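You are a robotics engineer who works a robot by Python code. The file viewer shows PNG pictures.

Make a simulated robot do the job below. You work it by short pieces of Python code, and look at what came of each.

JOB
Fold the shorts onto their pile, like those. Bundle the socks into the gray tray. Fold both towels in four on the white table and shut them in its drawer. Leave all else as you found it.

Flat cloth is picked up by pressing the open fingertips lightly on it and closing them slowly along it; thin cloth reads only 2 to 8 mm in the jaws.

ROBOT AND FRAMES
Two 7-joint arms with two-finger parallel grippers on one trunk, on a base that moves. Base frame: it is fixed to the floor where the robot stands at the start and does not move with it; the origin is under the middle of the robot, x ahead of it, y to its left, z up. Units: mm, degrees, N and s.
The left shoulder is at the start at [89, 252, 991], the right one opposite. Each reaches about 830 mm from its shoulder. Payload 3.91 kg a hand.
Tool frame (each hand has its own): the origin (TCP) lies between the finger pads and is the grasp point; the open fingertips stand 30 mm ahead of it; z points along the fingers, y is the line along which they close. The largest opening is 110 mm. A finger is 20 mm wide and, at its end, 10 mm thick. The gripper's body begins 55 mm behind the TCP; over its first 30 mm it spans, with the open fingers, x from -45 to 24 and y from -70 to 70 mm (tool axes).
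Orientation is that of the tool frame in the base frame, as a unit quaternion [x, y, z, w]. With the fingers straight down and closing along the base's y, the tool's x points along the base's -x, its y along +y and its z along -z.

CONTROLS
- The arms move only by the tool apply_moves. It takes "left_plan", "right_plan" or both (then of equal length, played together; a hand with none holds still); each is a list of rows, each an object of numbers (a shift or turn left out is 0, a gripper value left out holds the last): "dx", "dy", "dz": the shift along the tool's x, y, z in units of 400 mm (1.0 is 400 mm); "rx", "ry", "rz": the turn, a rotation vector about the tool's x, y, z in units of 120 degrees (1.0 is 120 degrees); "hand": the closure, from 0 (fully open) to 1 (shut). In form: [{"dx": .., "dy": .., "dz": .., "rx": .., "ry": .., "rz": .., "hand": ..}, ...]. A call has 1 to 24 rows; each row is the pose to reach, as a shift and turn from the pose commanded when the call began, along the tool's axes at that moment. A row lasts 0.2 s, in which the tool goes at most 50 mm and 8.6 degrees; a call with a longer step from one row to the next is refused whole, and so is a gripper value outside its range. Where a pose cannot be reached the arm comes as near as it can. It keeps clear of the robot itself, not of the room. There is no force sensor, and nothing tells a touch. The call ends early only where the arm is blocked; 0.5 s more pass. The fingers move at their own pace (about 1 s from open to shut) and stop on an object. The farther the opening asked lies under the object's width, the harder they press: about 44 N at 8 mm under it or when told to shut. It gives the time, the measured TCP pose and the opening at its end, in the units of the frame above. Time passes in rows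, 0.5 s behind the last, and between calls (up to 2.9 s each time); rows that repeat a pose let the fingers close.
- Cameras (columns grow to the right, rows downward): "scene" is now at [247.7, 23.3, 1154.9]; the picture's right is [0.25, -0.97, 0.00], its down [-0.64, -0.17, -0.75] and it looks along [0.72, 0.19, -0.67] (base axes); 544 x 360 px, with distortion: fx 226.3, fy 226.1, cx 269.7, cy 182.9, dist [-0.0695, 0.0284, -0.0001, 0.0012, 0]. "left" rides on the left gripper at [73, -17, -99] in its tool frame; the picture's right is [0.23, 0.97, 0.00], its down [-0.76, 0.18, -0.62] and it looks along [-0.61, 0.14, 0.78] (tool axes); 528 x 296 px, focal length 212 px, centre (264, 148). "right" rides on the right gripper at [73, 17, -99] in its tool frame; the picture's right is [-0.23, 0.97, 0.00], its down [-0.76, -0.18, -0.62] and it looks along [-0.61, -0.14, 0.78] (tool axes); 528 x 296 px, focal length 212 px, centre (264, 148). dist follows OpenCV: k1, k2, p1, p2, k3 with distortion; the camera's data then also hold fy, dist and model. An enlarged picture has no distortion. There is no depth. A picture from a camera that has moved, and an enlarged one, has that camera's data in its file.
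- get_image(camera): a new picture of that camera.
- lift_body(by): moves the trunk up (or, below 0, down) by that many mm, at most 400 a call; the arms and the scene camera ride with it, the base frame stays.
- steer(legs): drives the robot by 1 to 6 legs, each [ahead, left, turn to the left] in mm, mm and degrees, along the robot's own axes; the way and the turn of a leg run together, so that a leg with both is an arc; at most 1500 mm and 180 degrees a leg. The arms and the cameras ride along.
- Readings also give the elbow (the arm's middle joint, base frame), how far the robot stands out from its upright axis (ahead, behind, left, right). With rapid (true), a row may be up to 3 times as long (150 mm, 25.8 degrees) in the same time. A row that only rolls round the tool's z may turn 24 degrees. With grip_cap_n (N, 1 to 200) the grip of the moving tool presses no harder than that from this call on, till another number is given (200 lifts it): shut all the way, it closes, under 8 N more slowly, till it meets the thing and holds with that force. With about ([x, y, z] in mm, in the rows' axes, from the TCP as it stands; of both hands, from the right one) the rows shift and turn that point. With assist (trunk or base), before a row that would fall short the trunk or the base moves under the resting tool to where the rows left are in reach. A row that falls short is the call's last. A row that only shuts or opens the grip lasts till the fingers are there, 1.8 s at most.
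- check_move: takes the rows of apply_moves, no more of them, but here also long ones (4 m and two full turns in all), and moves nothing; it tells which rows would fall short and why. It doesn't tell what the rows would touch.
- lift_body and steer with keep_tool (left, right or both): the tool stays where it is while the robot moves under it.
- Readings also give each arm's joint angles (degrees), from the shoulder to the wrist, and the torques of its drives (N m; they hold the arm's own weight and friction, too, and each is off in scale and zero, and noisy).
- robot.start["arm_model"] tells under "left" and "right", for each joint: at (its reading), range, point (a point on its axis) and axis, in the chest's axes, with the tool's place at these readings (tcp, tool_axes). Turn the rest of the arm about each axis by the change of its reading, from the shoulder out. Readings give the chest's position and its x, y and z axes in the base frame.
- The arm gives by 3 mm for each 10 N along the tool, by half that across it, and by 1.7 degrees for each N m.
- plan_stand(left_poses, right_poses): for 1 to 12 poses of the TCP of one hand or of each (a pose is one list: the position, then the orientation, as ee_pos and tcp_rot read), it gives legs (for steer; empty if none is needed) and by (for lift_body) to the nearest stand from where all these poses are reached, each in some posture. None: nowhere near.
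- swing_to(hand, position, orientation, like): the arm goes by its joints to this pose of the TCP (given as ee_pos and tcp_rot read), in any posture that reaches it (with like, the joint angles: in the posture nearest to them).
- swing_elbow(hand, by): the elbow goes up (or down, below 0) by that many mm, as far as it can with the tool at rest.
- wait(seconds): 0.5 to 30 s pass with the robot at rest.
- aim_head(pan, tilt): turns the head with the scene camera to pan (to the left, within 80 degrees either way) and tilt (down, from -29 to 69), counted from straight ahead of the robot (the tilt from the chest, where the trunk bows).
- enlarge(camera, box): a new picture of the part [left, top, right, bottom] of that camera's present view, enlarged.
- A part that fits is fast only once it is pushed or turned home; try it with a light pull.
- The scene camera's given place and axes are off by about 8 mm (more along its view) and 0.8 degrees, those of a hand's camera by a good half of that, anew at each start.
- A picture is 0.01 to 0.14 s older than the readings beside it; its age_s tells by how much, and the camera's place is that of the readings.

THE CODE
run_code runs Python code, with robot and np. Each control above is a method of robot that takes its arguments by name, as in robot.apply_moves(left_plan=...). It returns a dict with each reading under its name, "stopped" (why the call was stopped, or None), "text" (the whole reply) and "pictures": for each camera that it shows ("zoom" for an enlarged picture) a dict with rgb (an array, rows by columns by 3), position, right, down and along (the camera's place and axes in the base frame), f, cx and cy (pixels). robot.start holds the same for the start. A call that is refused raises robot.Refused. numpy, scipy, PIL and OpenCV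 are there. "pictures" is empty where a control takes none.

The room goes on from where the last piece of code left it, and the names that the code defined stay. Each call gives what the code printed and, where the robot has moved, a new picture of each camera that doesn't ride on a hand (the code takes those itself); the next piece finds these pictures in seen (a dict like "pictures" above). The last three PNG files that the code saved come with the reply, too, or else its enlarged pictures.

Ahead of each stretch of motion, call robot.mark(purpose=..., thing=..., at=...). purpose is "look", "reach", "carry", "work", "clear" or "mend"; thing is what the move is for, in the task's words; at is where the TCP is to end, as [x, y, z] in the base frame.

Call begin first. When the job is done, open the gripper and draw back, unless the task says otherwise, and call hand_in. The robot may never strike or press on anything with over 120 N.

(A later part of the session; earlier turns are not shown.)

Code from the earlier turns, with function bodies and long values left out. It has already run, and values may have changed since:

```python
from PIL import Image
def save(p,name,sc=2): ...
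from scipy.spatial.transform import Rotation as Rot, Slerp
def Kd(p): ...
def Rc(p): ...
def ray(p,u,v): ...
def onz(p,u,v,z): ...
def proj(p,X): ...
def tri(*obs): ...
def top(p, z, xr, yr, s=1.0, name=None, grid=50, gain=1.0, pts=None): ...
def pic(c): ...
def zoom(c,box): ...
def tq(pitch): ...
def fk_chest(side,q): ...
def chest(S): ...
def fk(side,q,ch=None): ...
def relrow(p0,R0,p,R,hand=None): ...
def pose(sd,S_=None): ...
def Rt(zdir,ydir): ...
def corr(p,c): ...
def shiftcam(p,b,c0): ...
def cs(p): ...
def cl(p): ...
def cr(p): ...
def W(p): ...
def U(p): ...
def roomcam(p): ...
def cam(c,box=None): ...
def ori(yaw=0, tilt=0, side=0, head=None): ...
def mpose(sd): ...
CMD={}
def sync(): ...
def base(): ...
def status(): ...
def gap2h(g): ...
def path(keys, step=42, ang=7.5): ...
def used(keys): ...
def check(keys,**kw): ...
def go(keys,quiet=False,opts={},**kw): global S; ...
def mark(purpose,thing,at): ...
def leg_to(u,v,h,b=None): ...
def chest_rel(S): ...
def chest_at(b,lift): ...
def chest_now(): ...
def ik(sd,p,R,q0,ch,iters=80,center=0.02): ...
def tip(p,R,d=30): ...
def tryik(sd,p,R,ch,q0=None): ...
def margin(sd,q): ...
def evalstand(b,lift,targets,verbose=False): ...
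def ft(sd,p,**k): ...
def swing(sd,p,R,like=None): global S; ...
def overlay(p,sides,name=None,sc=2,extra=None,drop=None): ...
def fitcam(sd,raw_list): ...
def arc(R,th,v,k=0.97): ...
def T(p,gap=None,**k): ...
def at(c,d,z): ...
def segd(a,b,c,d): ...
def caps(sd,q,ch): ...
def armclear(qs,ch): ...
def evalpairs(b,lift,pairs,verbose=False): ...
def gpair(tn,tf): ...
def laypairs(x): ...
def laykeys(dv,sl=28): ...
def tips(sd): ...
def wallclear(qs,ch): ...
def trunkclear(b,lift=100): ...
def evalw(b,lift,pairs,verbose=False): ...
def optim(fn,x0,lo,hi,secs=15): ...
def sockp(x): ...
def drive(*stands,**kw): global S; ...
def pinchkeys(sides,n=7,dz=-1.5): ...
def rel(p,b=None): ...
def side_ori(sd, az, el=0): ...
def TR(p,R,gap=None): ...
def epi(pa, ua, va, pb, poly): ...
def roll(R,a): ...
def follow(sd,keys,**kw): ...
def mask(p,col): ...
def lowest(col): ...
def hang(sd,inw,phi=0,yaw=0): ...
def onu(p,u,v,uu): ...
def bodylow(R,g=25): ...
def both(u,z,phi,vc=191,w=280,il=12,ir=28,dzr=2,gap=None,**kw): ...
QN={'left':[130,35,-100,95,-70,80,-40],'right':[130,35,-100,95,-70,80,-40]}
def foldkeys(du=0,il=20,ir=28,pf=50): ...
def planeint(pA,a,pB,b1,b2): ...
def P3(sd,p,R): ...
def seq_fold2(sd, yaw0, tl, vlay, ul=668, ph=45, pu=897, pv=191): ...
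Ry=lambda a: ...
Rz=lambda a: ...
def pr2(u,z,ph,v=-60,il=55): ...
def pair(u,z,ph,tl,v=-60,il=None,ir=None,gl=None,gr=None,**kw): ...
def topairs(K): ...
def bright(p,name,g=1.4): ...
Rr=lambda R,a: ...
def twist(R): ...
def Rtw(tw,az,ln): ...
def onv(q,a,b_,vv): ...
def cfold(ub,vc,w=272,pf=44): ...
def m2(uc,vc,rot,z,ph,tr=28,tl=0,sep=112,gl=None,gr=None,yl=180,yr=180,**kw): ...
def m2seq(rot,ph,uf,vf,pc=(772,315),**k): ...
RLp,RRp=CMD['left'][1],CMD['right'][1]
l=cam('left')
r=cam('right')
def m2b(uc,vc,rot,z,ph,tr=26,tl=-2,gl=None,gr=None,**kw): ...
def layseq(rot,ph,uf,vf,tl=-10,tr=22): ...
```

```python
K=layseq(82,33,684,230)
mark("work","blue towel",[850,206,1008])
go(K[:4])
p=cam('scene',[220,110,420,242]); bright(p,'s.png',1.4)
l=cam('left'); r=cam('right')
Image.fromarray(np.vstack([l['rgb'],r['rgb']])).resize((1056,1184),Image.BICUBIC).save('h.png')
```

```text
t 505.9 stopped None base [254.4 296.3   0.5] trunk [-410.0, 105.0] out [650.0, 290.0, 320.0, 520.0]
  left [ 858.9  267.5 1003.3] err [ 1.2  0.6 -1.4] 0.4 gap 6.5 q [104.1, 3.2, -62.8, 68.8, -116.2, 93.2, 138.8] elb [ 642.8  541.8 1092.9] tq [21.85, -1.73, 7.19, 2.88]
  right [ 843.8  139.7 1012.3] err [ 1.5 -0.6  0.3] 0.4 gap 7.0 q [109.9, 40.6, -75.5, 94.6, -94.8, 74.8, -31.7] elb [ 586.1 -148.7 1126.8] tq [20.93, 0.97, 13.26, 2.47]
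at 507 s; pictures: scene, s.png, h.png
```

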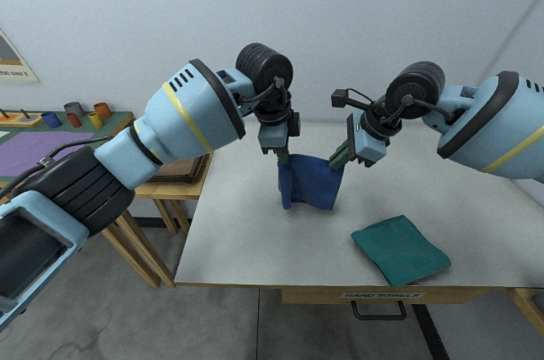

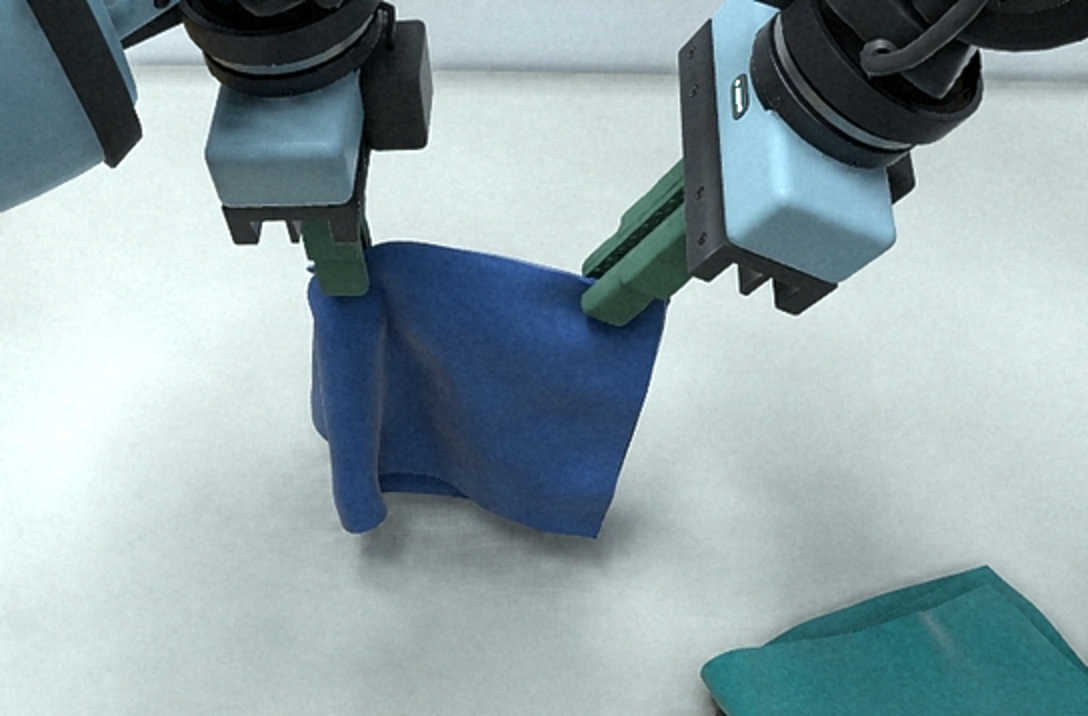

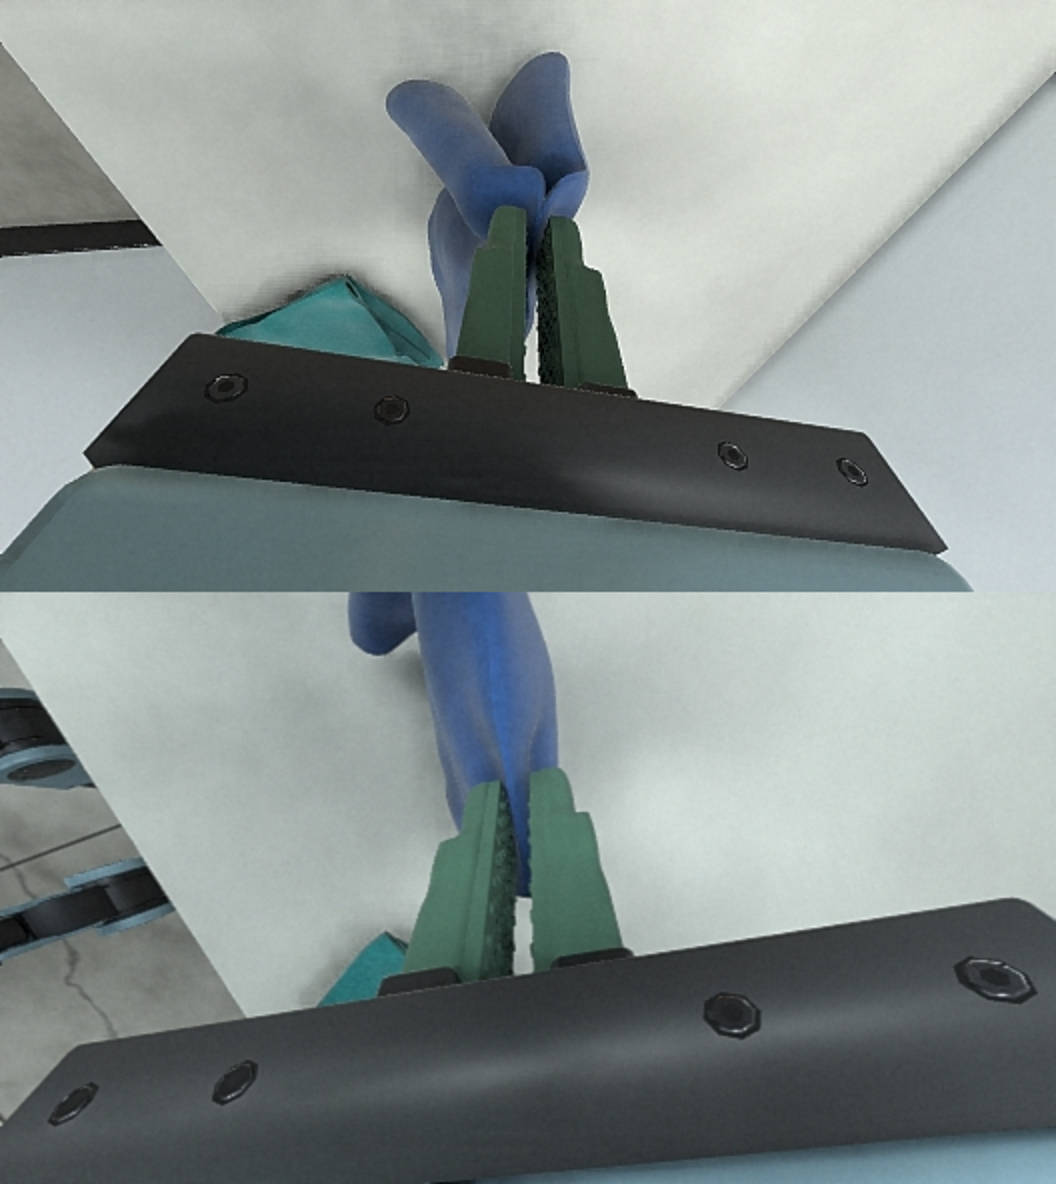

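```python
def lay2(rot,ph,uf,vf,tl=3,tr=26):
    K=layseq(rot,ph,uf,vf,tl=tl,tr=tr); return K[3:]
QN['left']=np.array([104,3,-63,69,-116,93,139.]); QN['right']=np.array([110,40,-75,95,-95,75,-32.])
for rot,ph,uf,vf in ((82,28,684,230),(70,30,697,250),(60,33,706,270),(60,28,706,270)):
    K=lay2(rot,ph,uf,vf); print(rot,ph,round(evalw(base(),160,topairs(K)),1)); check(K)
```

```text
82 28 2.2
18 rows: every row is in reach
70 30 5.9
19 rows: every row is in reach
60 33 8.1
20 rows: every row is in reach
60 28 8.7
20 rows: every row is in reach
at 507 s; pictures: scene
```

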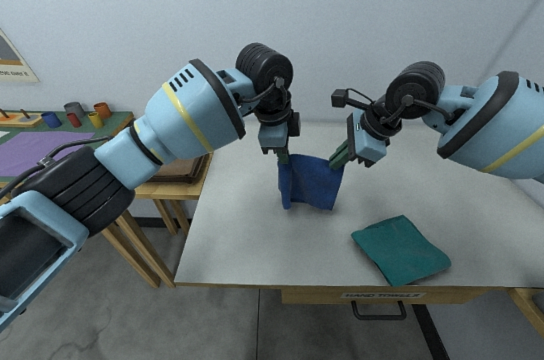

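```python
K=lay2(78,29,689,236,tl=4,tr=26)
if check(K):
    go([dict(K[0],n=4)])
    p=cam('scene',[220,110,420,242]); bright(p,'s.png',1.4)
    l=cam('left'); r=cam('right')
    Image.fromarray(np.vstack([l['rgb'],r['rgb']])).resize((1056,1184),Image.BICUBIC).save('h.png')
```

```text
18 rows: every row is in reach
t 508.5 stopped None base [254.4 296.3   0.5] trunk [-410.0, 105.0] out [660.0, 290.0, 310.0, 530.0]
  left [ 864.9  253.9 1003.4] err [ 1.7  0.3 -1.6] 0.1 gap 6.5 q [109.2, -4.6, -69.4, 58.8, -120.2, 97.6, 135.9] elb [ 642.2  495.3 1120. ] tq [21.92, -1.15, 6.58, 2.54]
  right [ 842.5  132.3 1010.8] err [ 2.  -1.3 -0.4] 0.3 gap 7.0 q [108.2, 43.2, -74.3, 96.5, -94.8, 71.7, -29.3] elb [ 576.6 -160.5 1119.9] tq [20.89, 0.45, 13.5, 2.47]
at 509 s; pictures: scene, s.png, h.png
```

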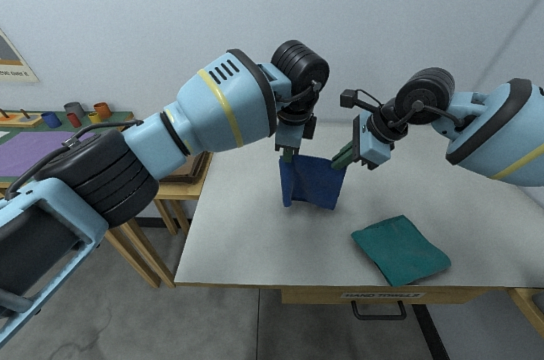

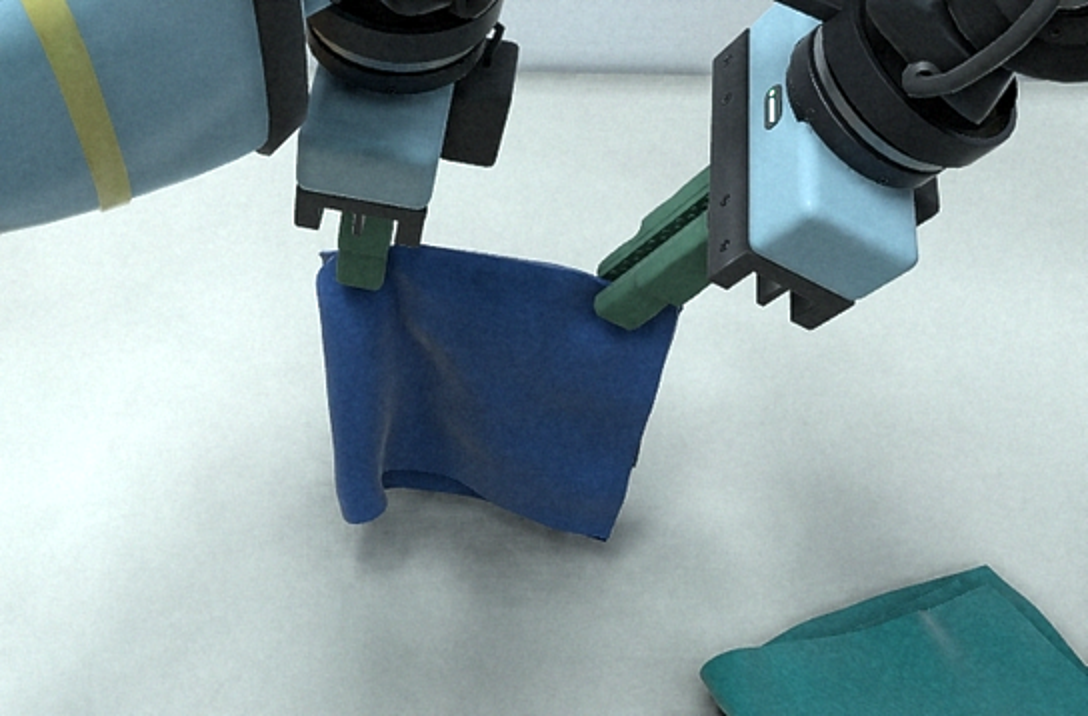

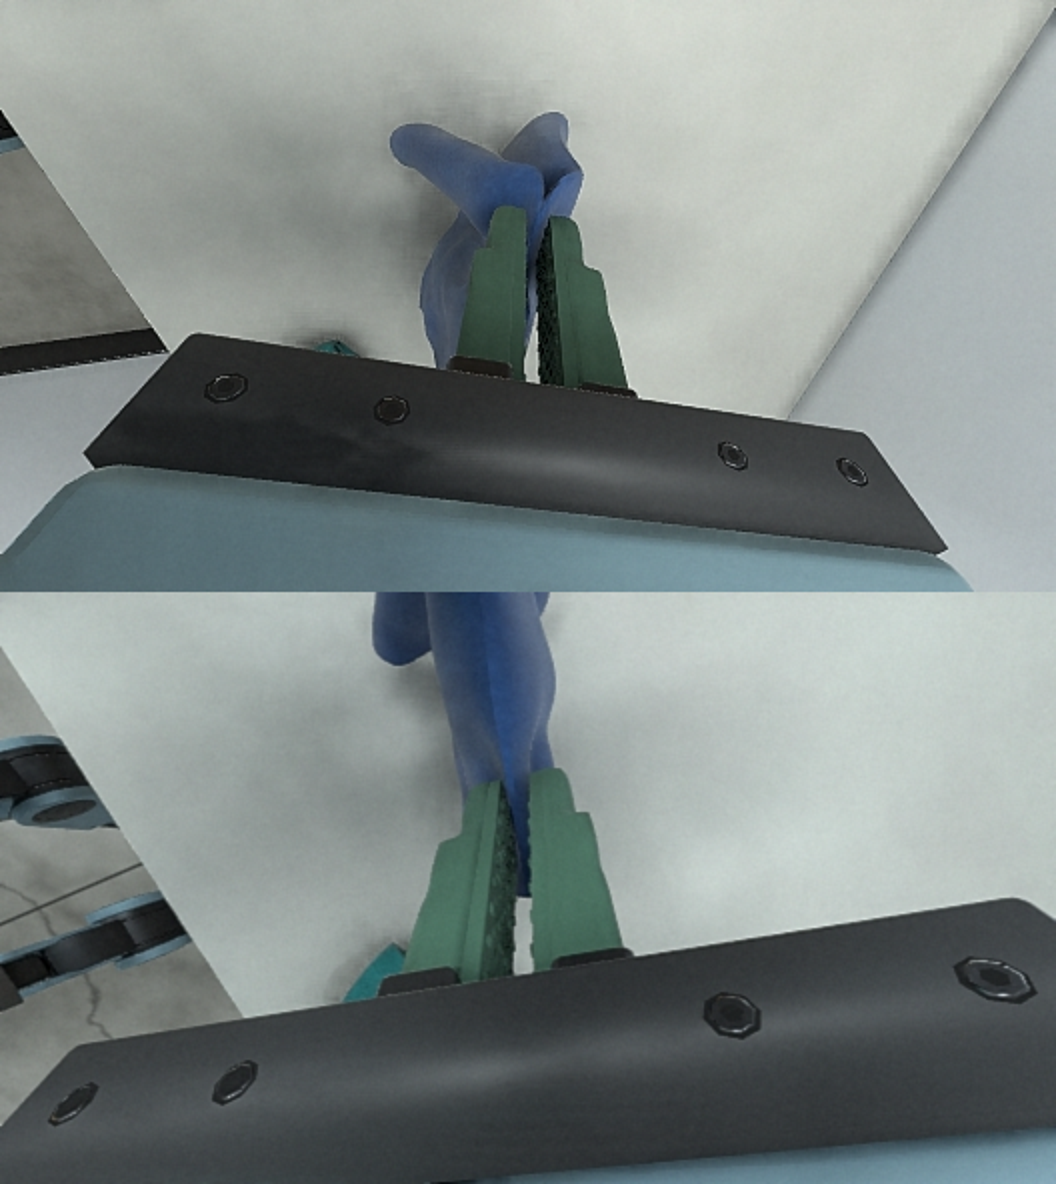

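```python
print('NL',tri((p,360/2,521/2),(l,400/2,140/2),(r,395/2,(662-592)/2)))
print('NR',[onu(p,606/2,540/2,uu) for uu in (820,835,850)])
print('valley',[onu(p,400/2,488/2,uu) for uu in (850,865,880)])
print('FL',[onz(l,552/2,113/2,z) for z in (840,850,860)])
print(tips('left'),tips('right'))
```

```text
NL (array([834.9, 245.1, 838.1]), [2.9, 3.7, 3.7])
NR [array([820. , 127.4, 847.8]), array([835. , 120.7, 829.2]), array([850. , 113.9, 810.7])]
valley [array([850. , 226.8, 849.8]), array([865. , 224.3, 832.7]), array([880. , 221.8, 815.7])]
FL [array([921.8, 258. , 840. ]), array([918.5, 260.7, 850. ]), array([915.3, 263.3, 860. ])]
[870.7 254.1 976. ] [849.6 145.1 985. ]
at 509 s; pictures: none, as the robot has not moved
```

```python
def m2c(uc,vc,z,ph,dz=0,**kw):
    k=m2b(uc,vc,78,z,ph,tl=4,tr=26,**kw)
    k['left']=(k['left'][0]-[0,0,dz],)+k['left'][1:]; k['right']=(k['right'][0]+[0,0,dz],)+k['right'][1:]
    return k
K=[m2c(868,288,978,14,6,step=20),m2c(862,280,963,15,7,step=10),m2c(842,228,949,18,7,step=13),m2c(805,220,936,23,3,step=14),m2c(768,221,920,26,0,step=16),m2c(724,226,884,29,0,step=16),m2c(691,232,850,29,0,step=15)]
mark("work","blue towel",[676,230,876])
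if check(K):
    go(K[:5])
    p=cam('scene',[230,150,400,262]); bright(p,'s.png',1.5)
    l=cam('left'); r=cam('right')
    Image.fromarray(np.vstack([l['rgb'],r['rgb']])).resize((1056,1184),Image.BICUBIC).save('h.png')
```

```text
27 rows: every row is in reach
t 513.2 stopped None base [254.4 296.3   0.5] trunk [-410.0, 105.0] out [540.0, 290.0, 340.0, 560.0]
  left [766.9 276.9 941.3] err [ 1.6  0.7 -1.6] 0.4 gap 6.5 q [97.1, 9.8, -75.6, 99.9, -133.5, 99.3, 159.3] elb [ 631.1  577.4 1047. ] tq [18.6, -2.01, 8.17, 2.61]
  right [745.3 155.  948.2] err [ 2.2 -1.1 -1. ] 0.3 gap 7.0 q [100.5, 51.5, -81.2, 125.8, -123.1, 64.9, -5.8] elb [ 539.1 -196.3 1091.1] tq [16.77, 1.34, 12.66, 2.62]
at 513 s; pictures: scene, s.png, h.png
```

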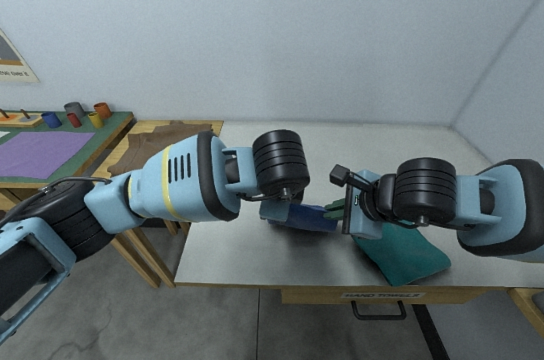

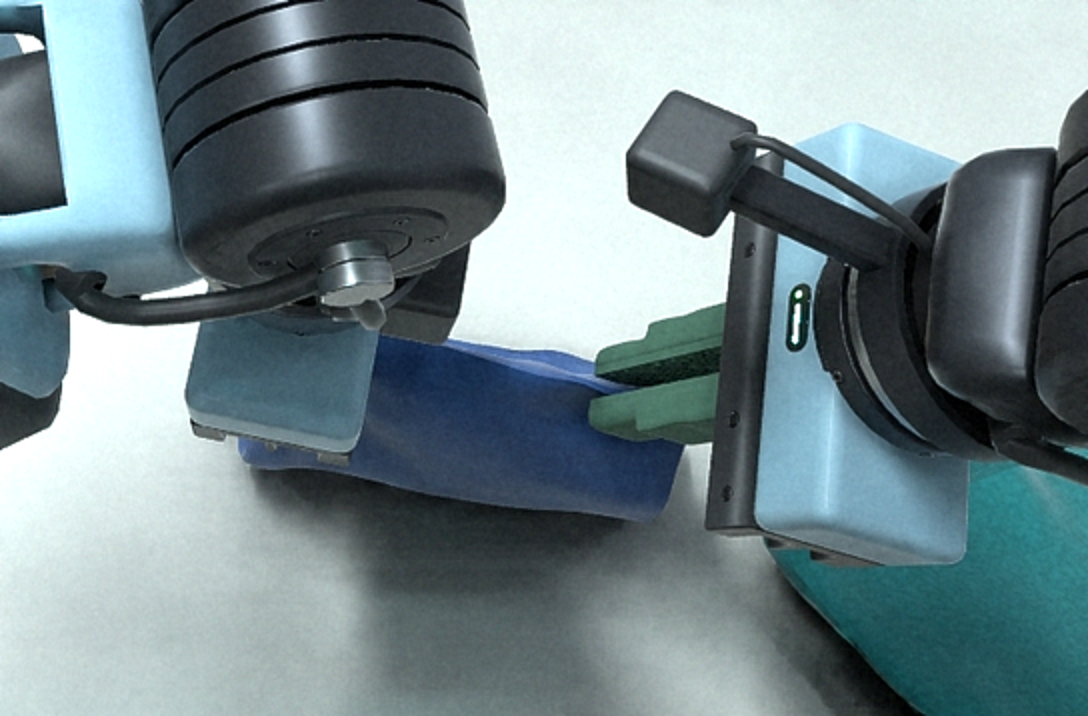

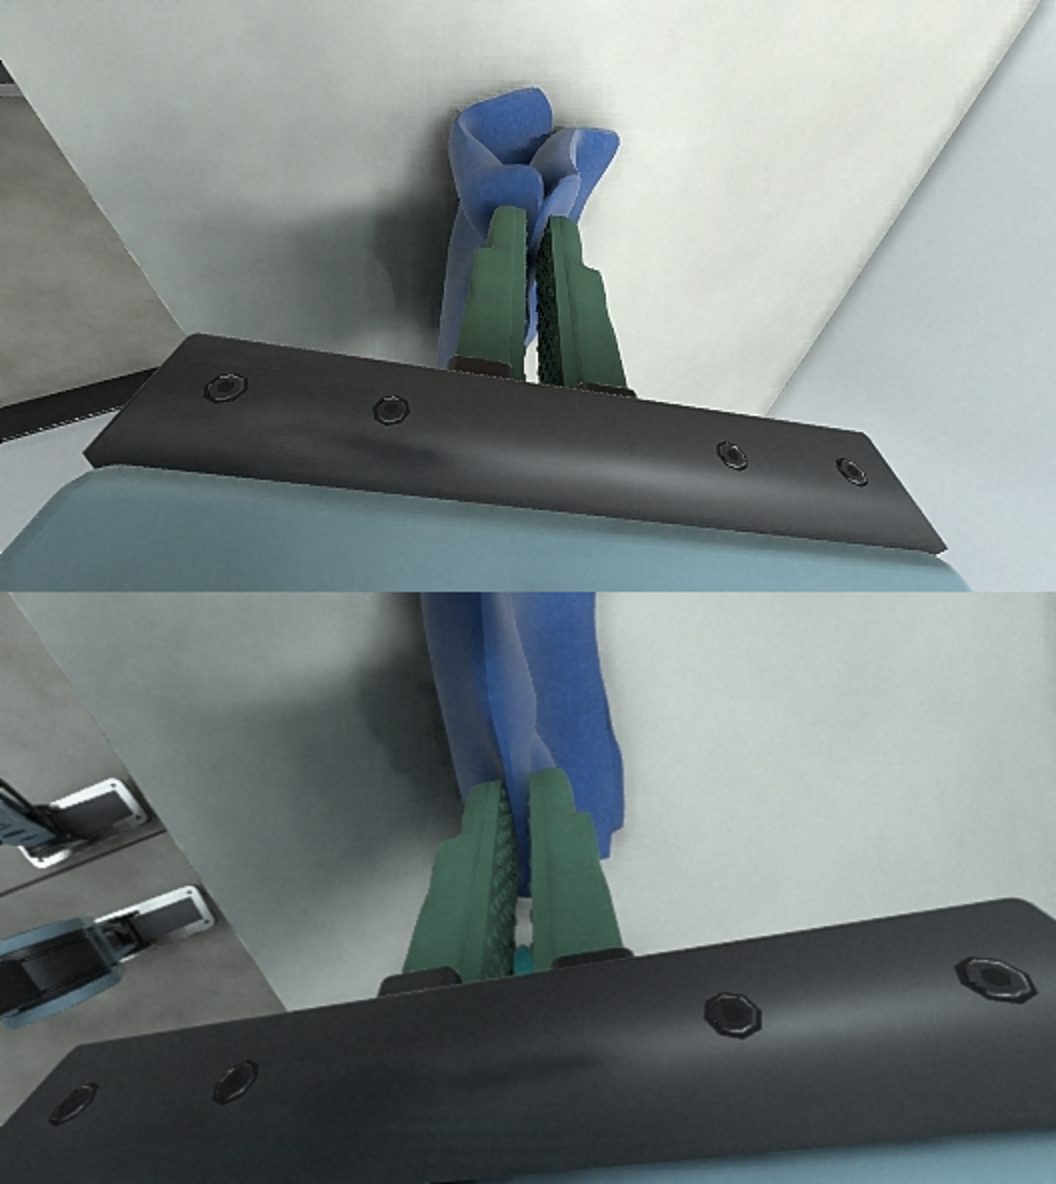

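```python
go(K[5:])
p=cam('scene',[220,170,400,289]); bright(p,'s.png',1.4)
top(p,828,(620,900),(80,380),3,'t.png',gain=1.4)
l=cam('left'); r=cam('right')
Image.fromarray(np.vstack([l['rgb'],r['rgb']])).resize((1056,1184),Image.BICUBIC).save('h.png')
```

```text
t 515.6 stopped None base [254.4 296.3   0.5] trunk [-410.0, 105.0] out [470.0, 290.0, 360.0, 560.0]
  left [688.3 288.5 870.3] err [ 1.4  1.  -1.9] 0.2 gap 6.5 q [87.6, 13.8, -83.7, 114.9, -145.3, 100.7, 170.6] elb [605.5 599.6 993. ] tq [15.87, -2.2, 7.54, 3.05]
  right [667.1 166.4 877.5] err [ 2.1 -0.9 -1.1] 0.2 gap 7.0 q [88.6, 52.8, -87.9, 138.1, -147.8, 66.9, 7.5] elb [ 516.3 -201.4 1044.1] tq [15.1, 2.77, 10.58, 3.61]
at 516 s; pictures: scene, s.png, t.png, h.png
```

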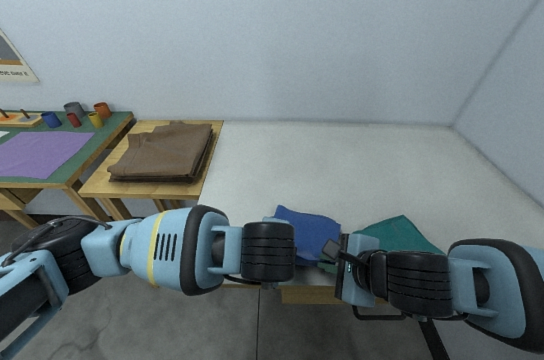

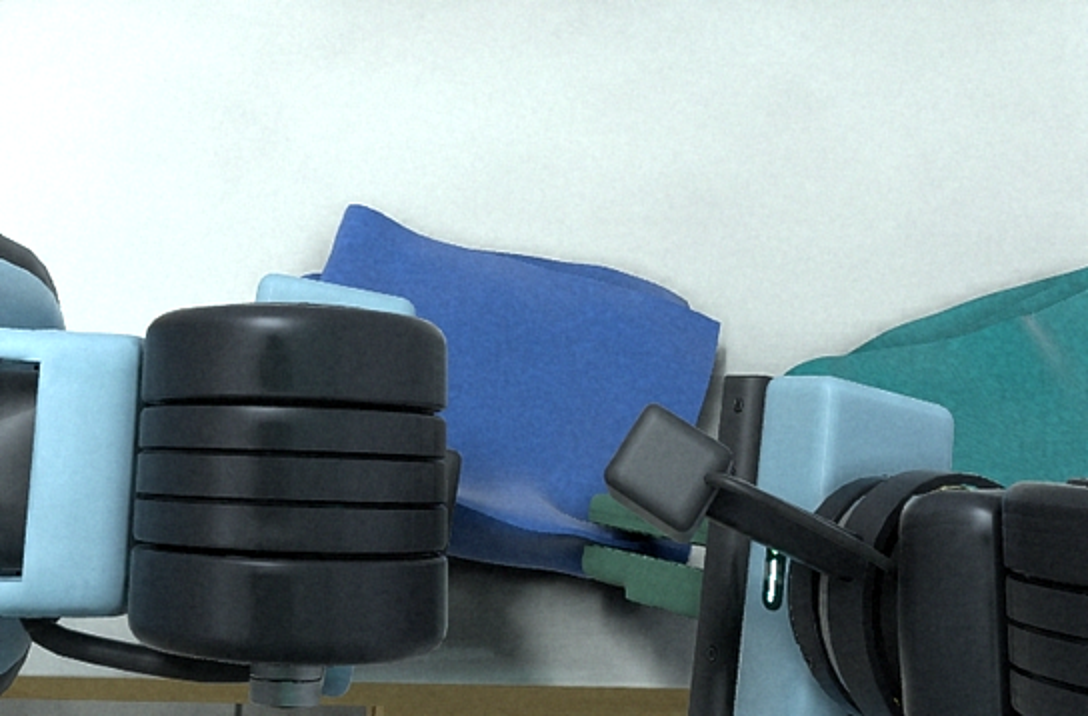

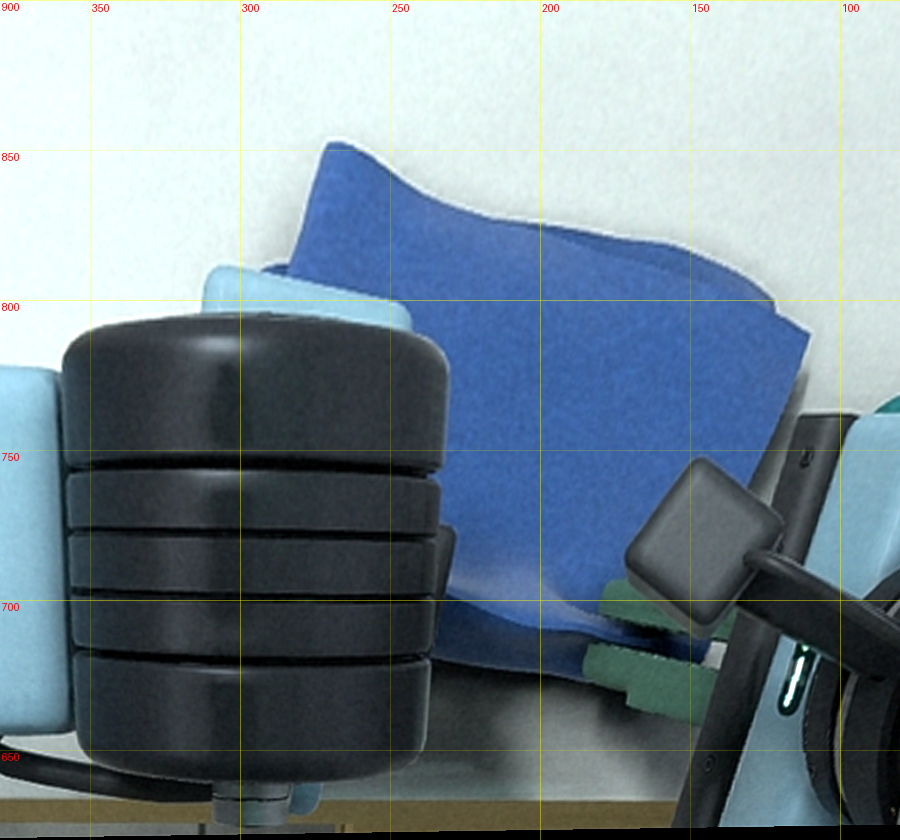

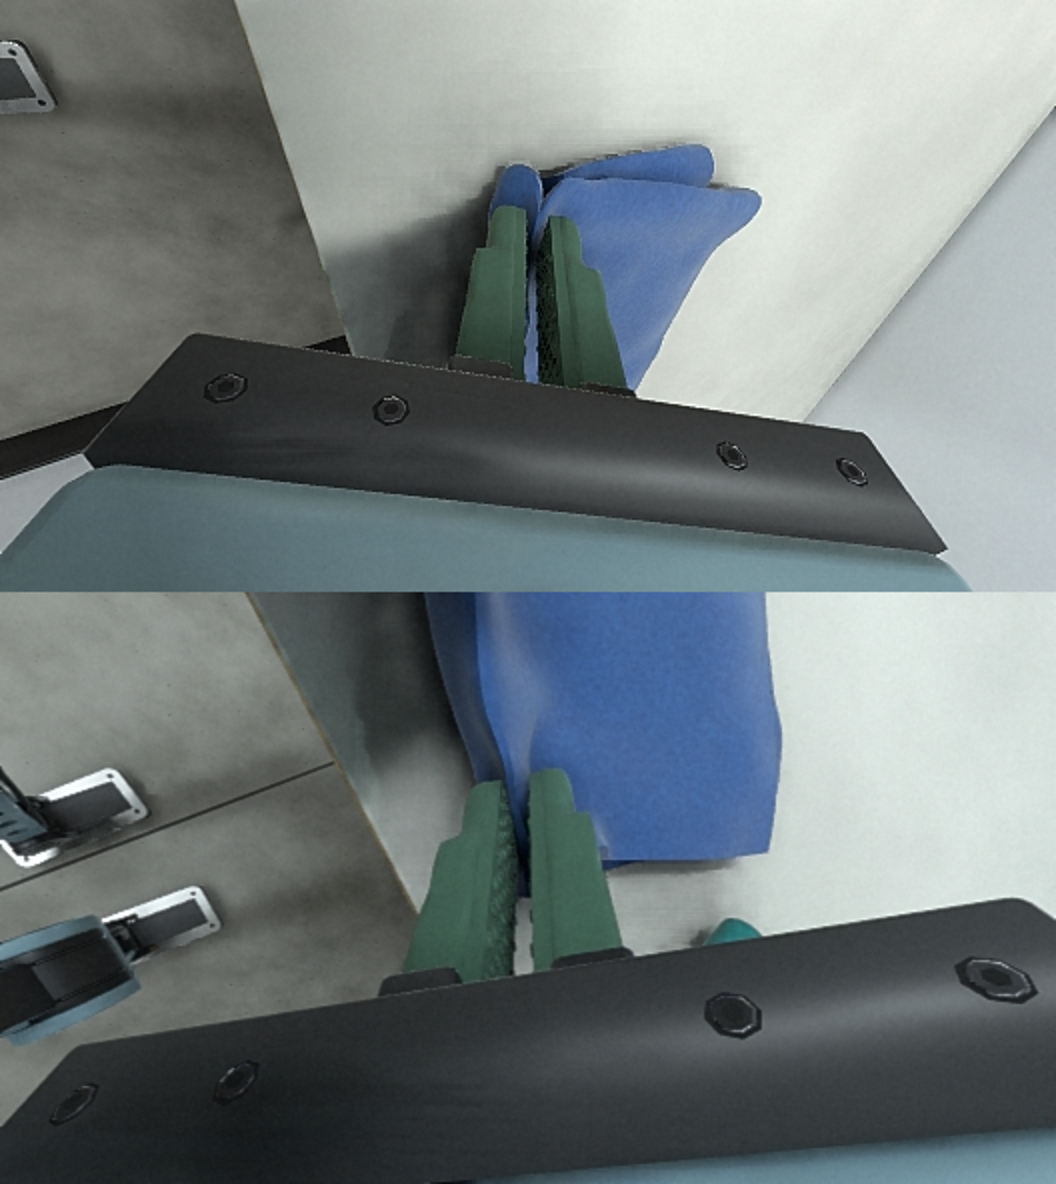

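```python
RL0,RR0=CMD['left'][1],CMD['right'][1]; tl_,tr_=tips('left'),tips('right'); print(tl_,tr_)
K=[dict(left=TR(tl_+[0,0,-2],RL0,22),right=TR(tr_+[0,0,-4],RR0,22),n=3),
   dict(left=TR(tl_+[-20,14,14],Rz(-4)@RL0,22),right=TR(tr_+[-22,-14,10],RR0,22),n=4),
   dict(left=TR([690,400,935],Rz(-45)@Ry(-12)@RL0,30),right=TR([655,60,935],hang('right',26,16),30),step=30)]
mark("clear","blue towel",[660,230,960])
if check(K):
    go(K)
    p=cam('scene',[220,170,400,289]); bright(p,'s.png',1.4)
    top(p,828,(620,900),(80,380),3,'t.png',gain=1.4)
```

```text
[701.6 286.5 846. ] [680.4 177.5 855. ]
13 rows: every row is in reach
t 518.9 stopped None base [254.4 296.3   0.5] trunk [-410.0, 105.0] out [490.0, 290.0, 520.0, 640.0]
  left [685.9 406.9 962.5] err [ 1.5 -0.  -1.1] 0.1 gap 30.5 q [98.5, 40.1, -70.8, 124.7, -105.2, 88.7, 114.7] elb [ 575.9  742.5 1074.1] tq [16.33, 1.07, 7.92, 1.33]
  right [649.9  45.  960.2] err [ 2.4 -1.8 -0.7] 0.5 gap 30.0 q [101.8, 79.2, -79.7, 135.5, -92.4, 59.2, -37.9] elb [ 406.4 -276.6 1128.9] tq [10.5, 2.8, 11.51, 2.56]
at 519 s; pictures: scene, s.png, t.png
```

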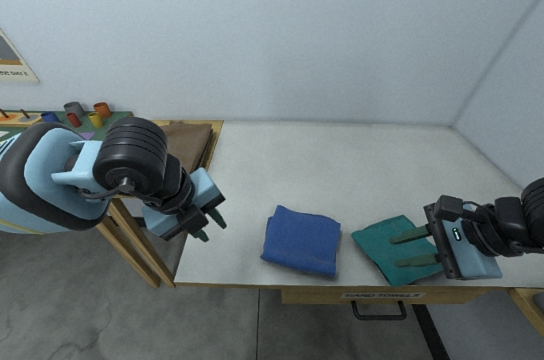

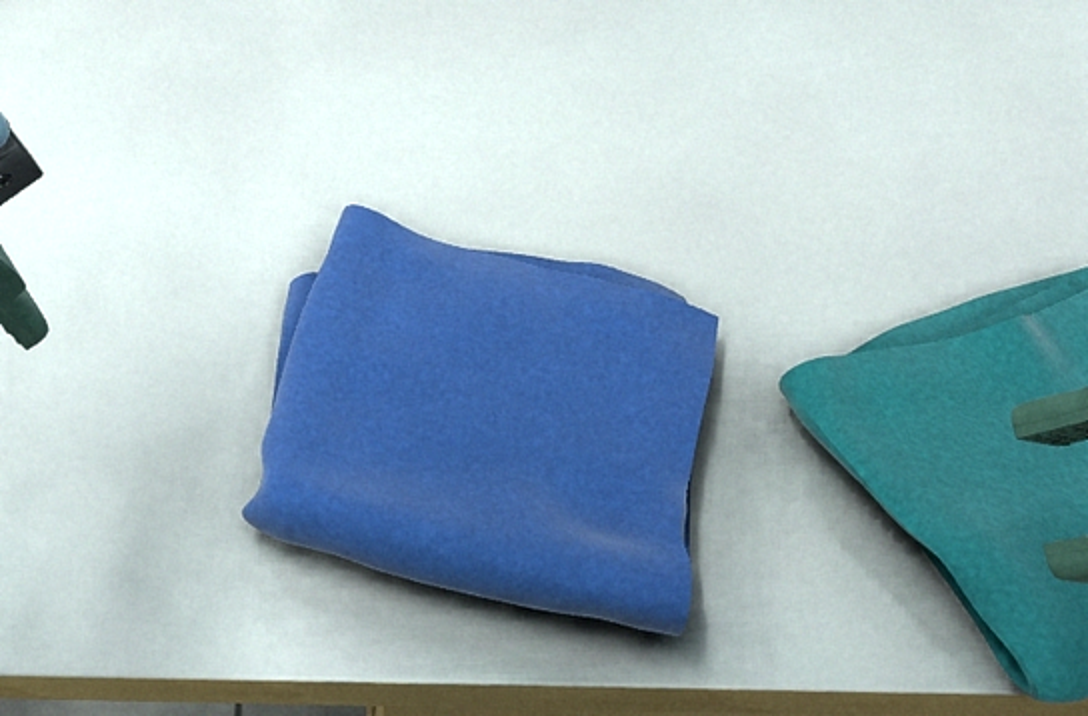

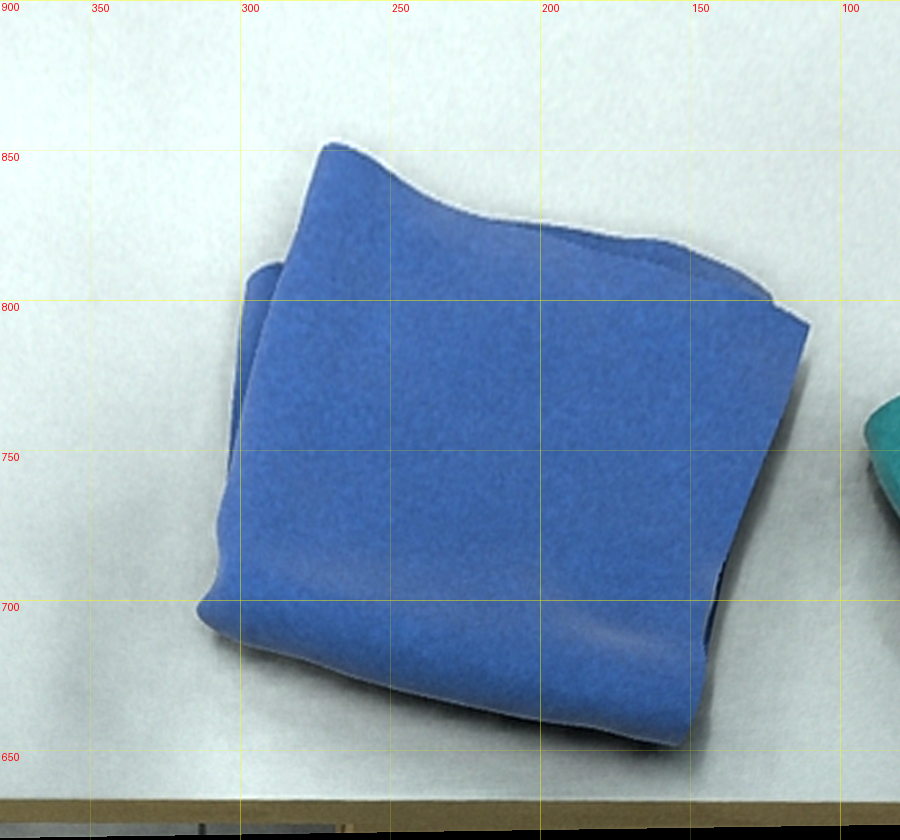

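```python
l=cam('left'); bright(l,'h.png',1.2)
p=cam('scene',[290,200,360,246]); bright(p,'s.png',1.6)
r=cam('right'); bright(r,'l.png',1.1)
```

```text
at 519 s; pictures: h.png, s.png, l.png
```

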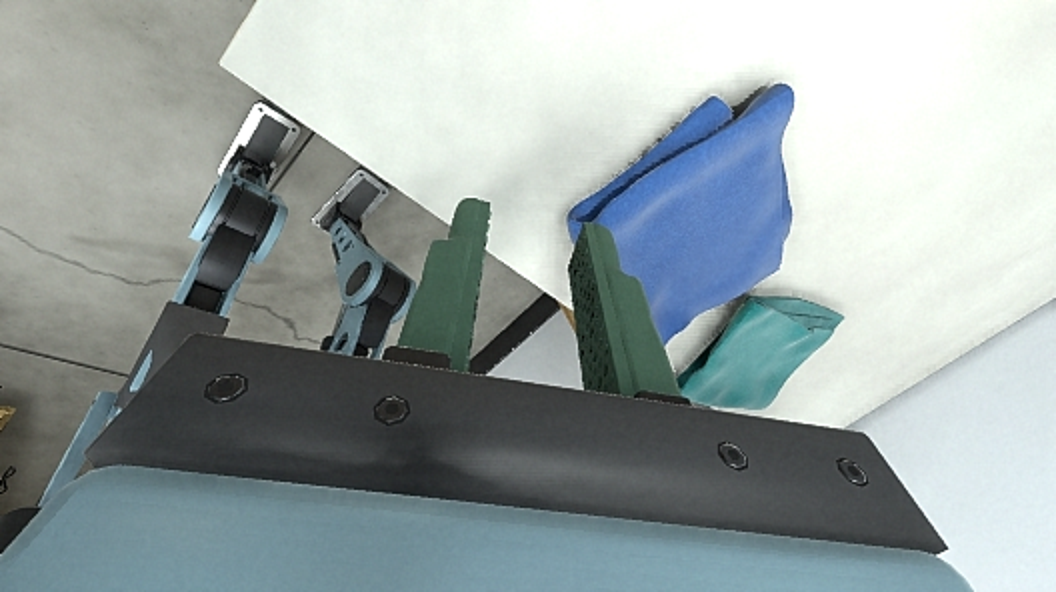

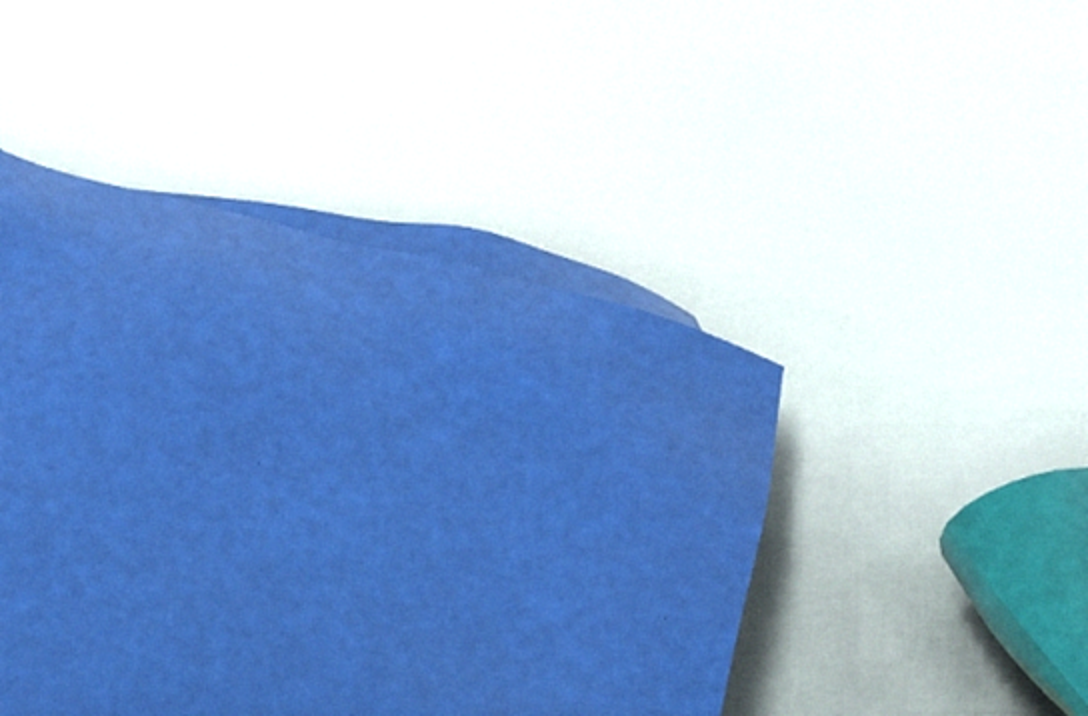

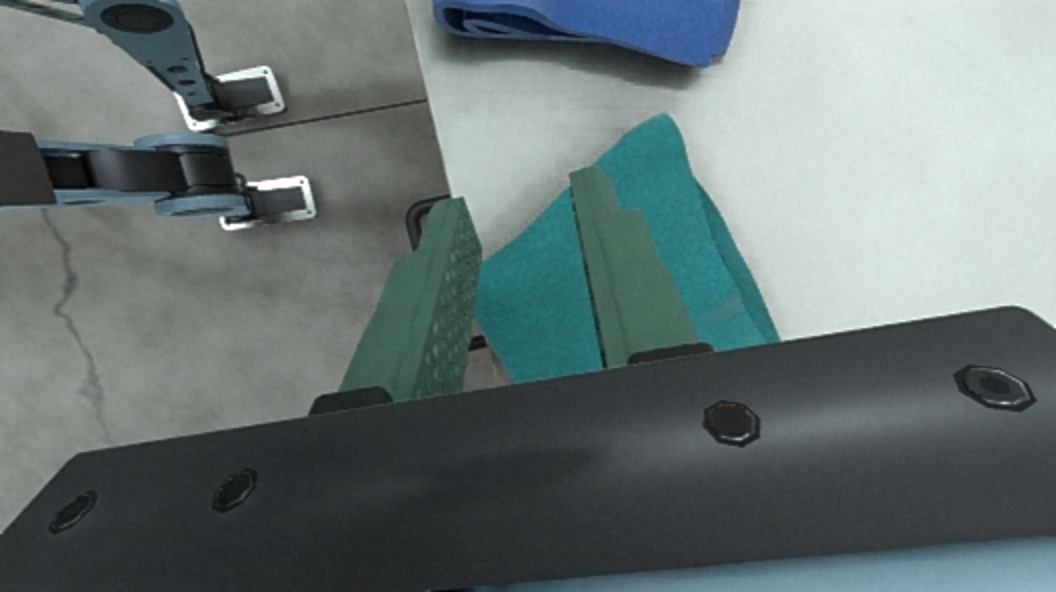

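```python
r=cam('right',[205,0,385,60]); bright(r,'h.png',1.4)
l=cam('left',[320,30,420,160]); bright(l,'l.png',1.2)
p=cam('scene',[90,105,230,198]); bright(p,'s.png',1.4)
```

```text
at 519 s; pictures: h.png, l.png, s.png
```

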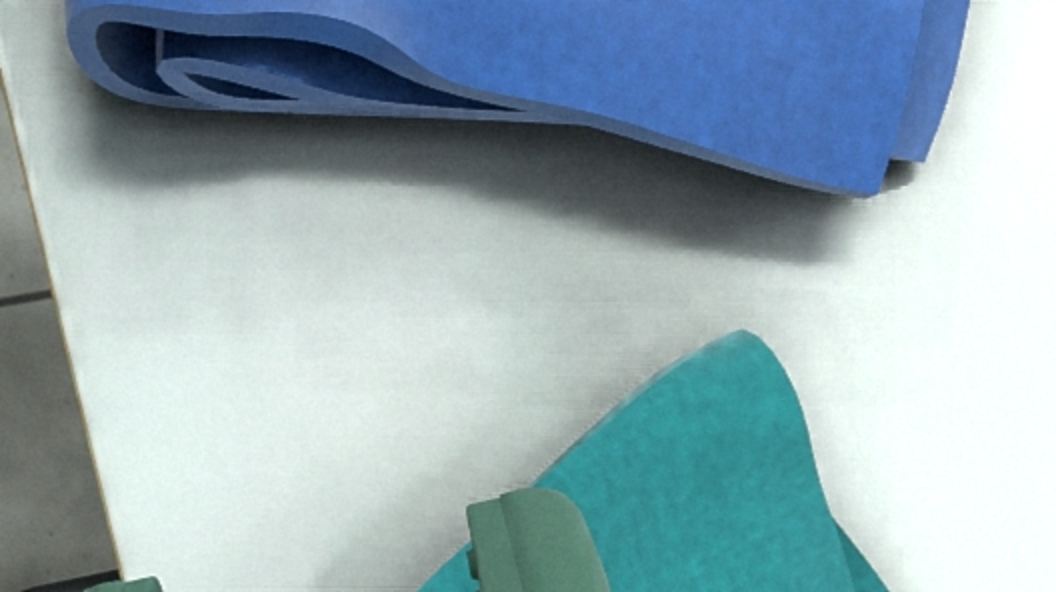

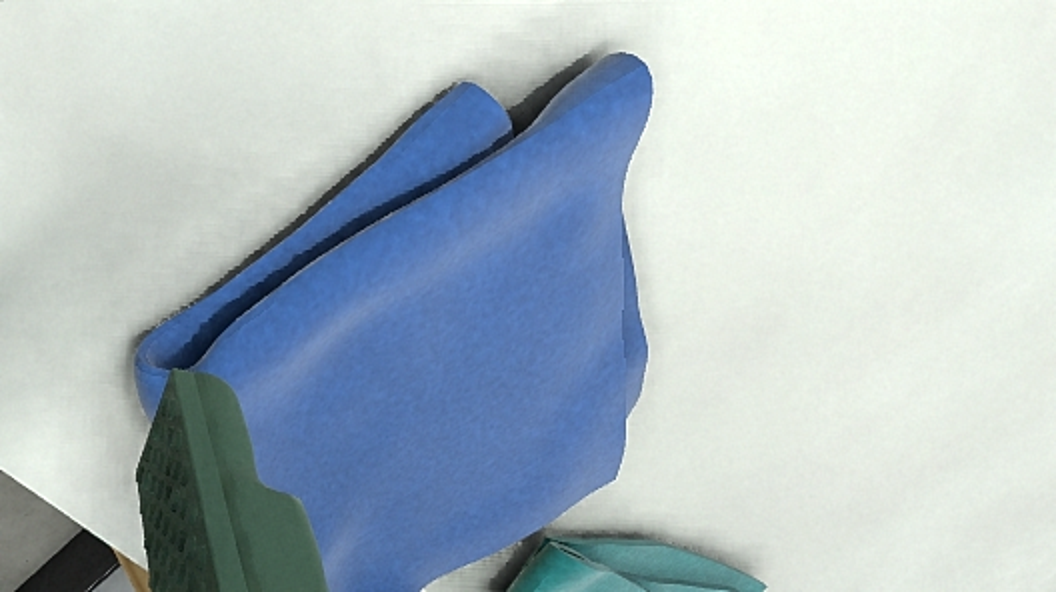

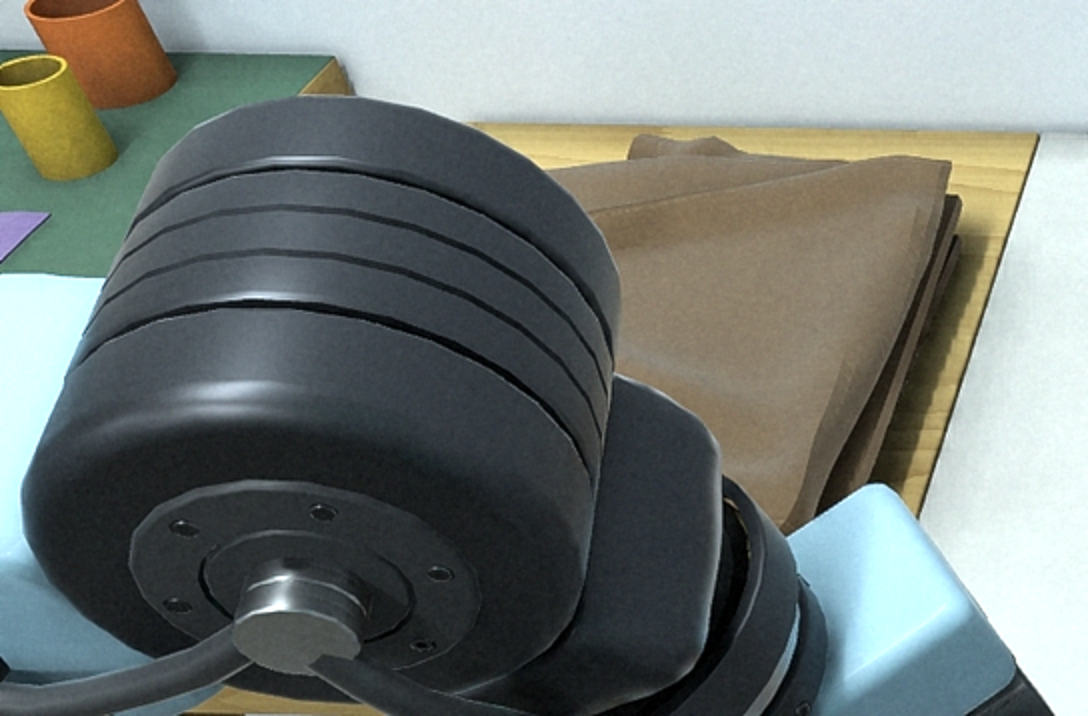

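```python
r=cam('right'); p=cam('scene'); Pm,Rm=mpose('right')[:2]
def recam(r,P,R):
    q=dict(r); M=R@Rm.T
    q['position']=P+M@(np.array(r['position'])-Pm)
    for k in ('right','down','along'): q[k]=M@np.array(r[k])
    return q
R1=hang('right',75,10); r1=recam(r,tip([715,110,1110],R1),R1)
R2=hang('right',95,0); r2=recam(r,tip([715,130,1050],R2),R2)
print('peak',tri((p,128,134),(r1,741/2,14/2),(r2,790/2,93/2)))
print('near-left top',tri((p,109,174),(r1,640/2,38/2),(r2,683/2,128/2)))
print('near-right top',tri((p,196,175),(r1,675/2,105/2),(r2,745/2,178/2)))
print('far-right top',tri((p,212,126),(r1,888/2,105/2),(r2,997/2,123/2)))
hz=cam('scene',[335,285,425,335]); bright(hz,'s.png',1.5)
```

```text
peak (array([1116.9,  793. ,  890. ]), [6.9, 4.2, 6.7])
near-left top (array([937.8, 774. , 874.1]), [14.5, 5.3, 9.4])
near-right top (array([923.9, 505.8, 888.7]), [15.5, 17.3, 12.4])
far-right top (array([1205.9,  514.3,  875. ]), [10.7, 4.6, 6.1])
at 519 s; pictures: s.png
```

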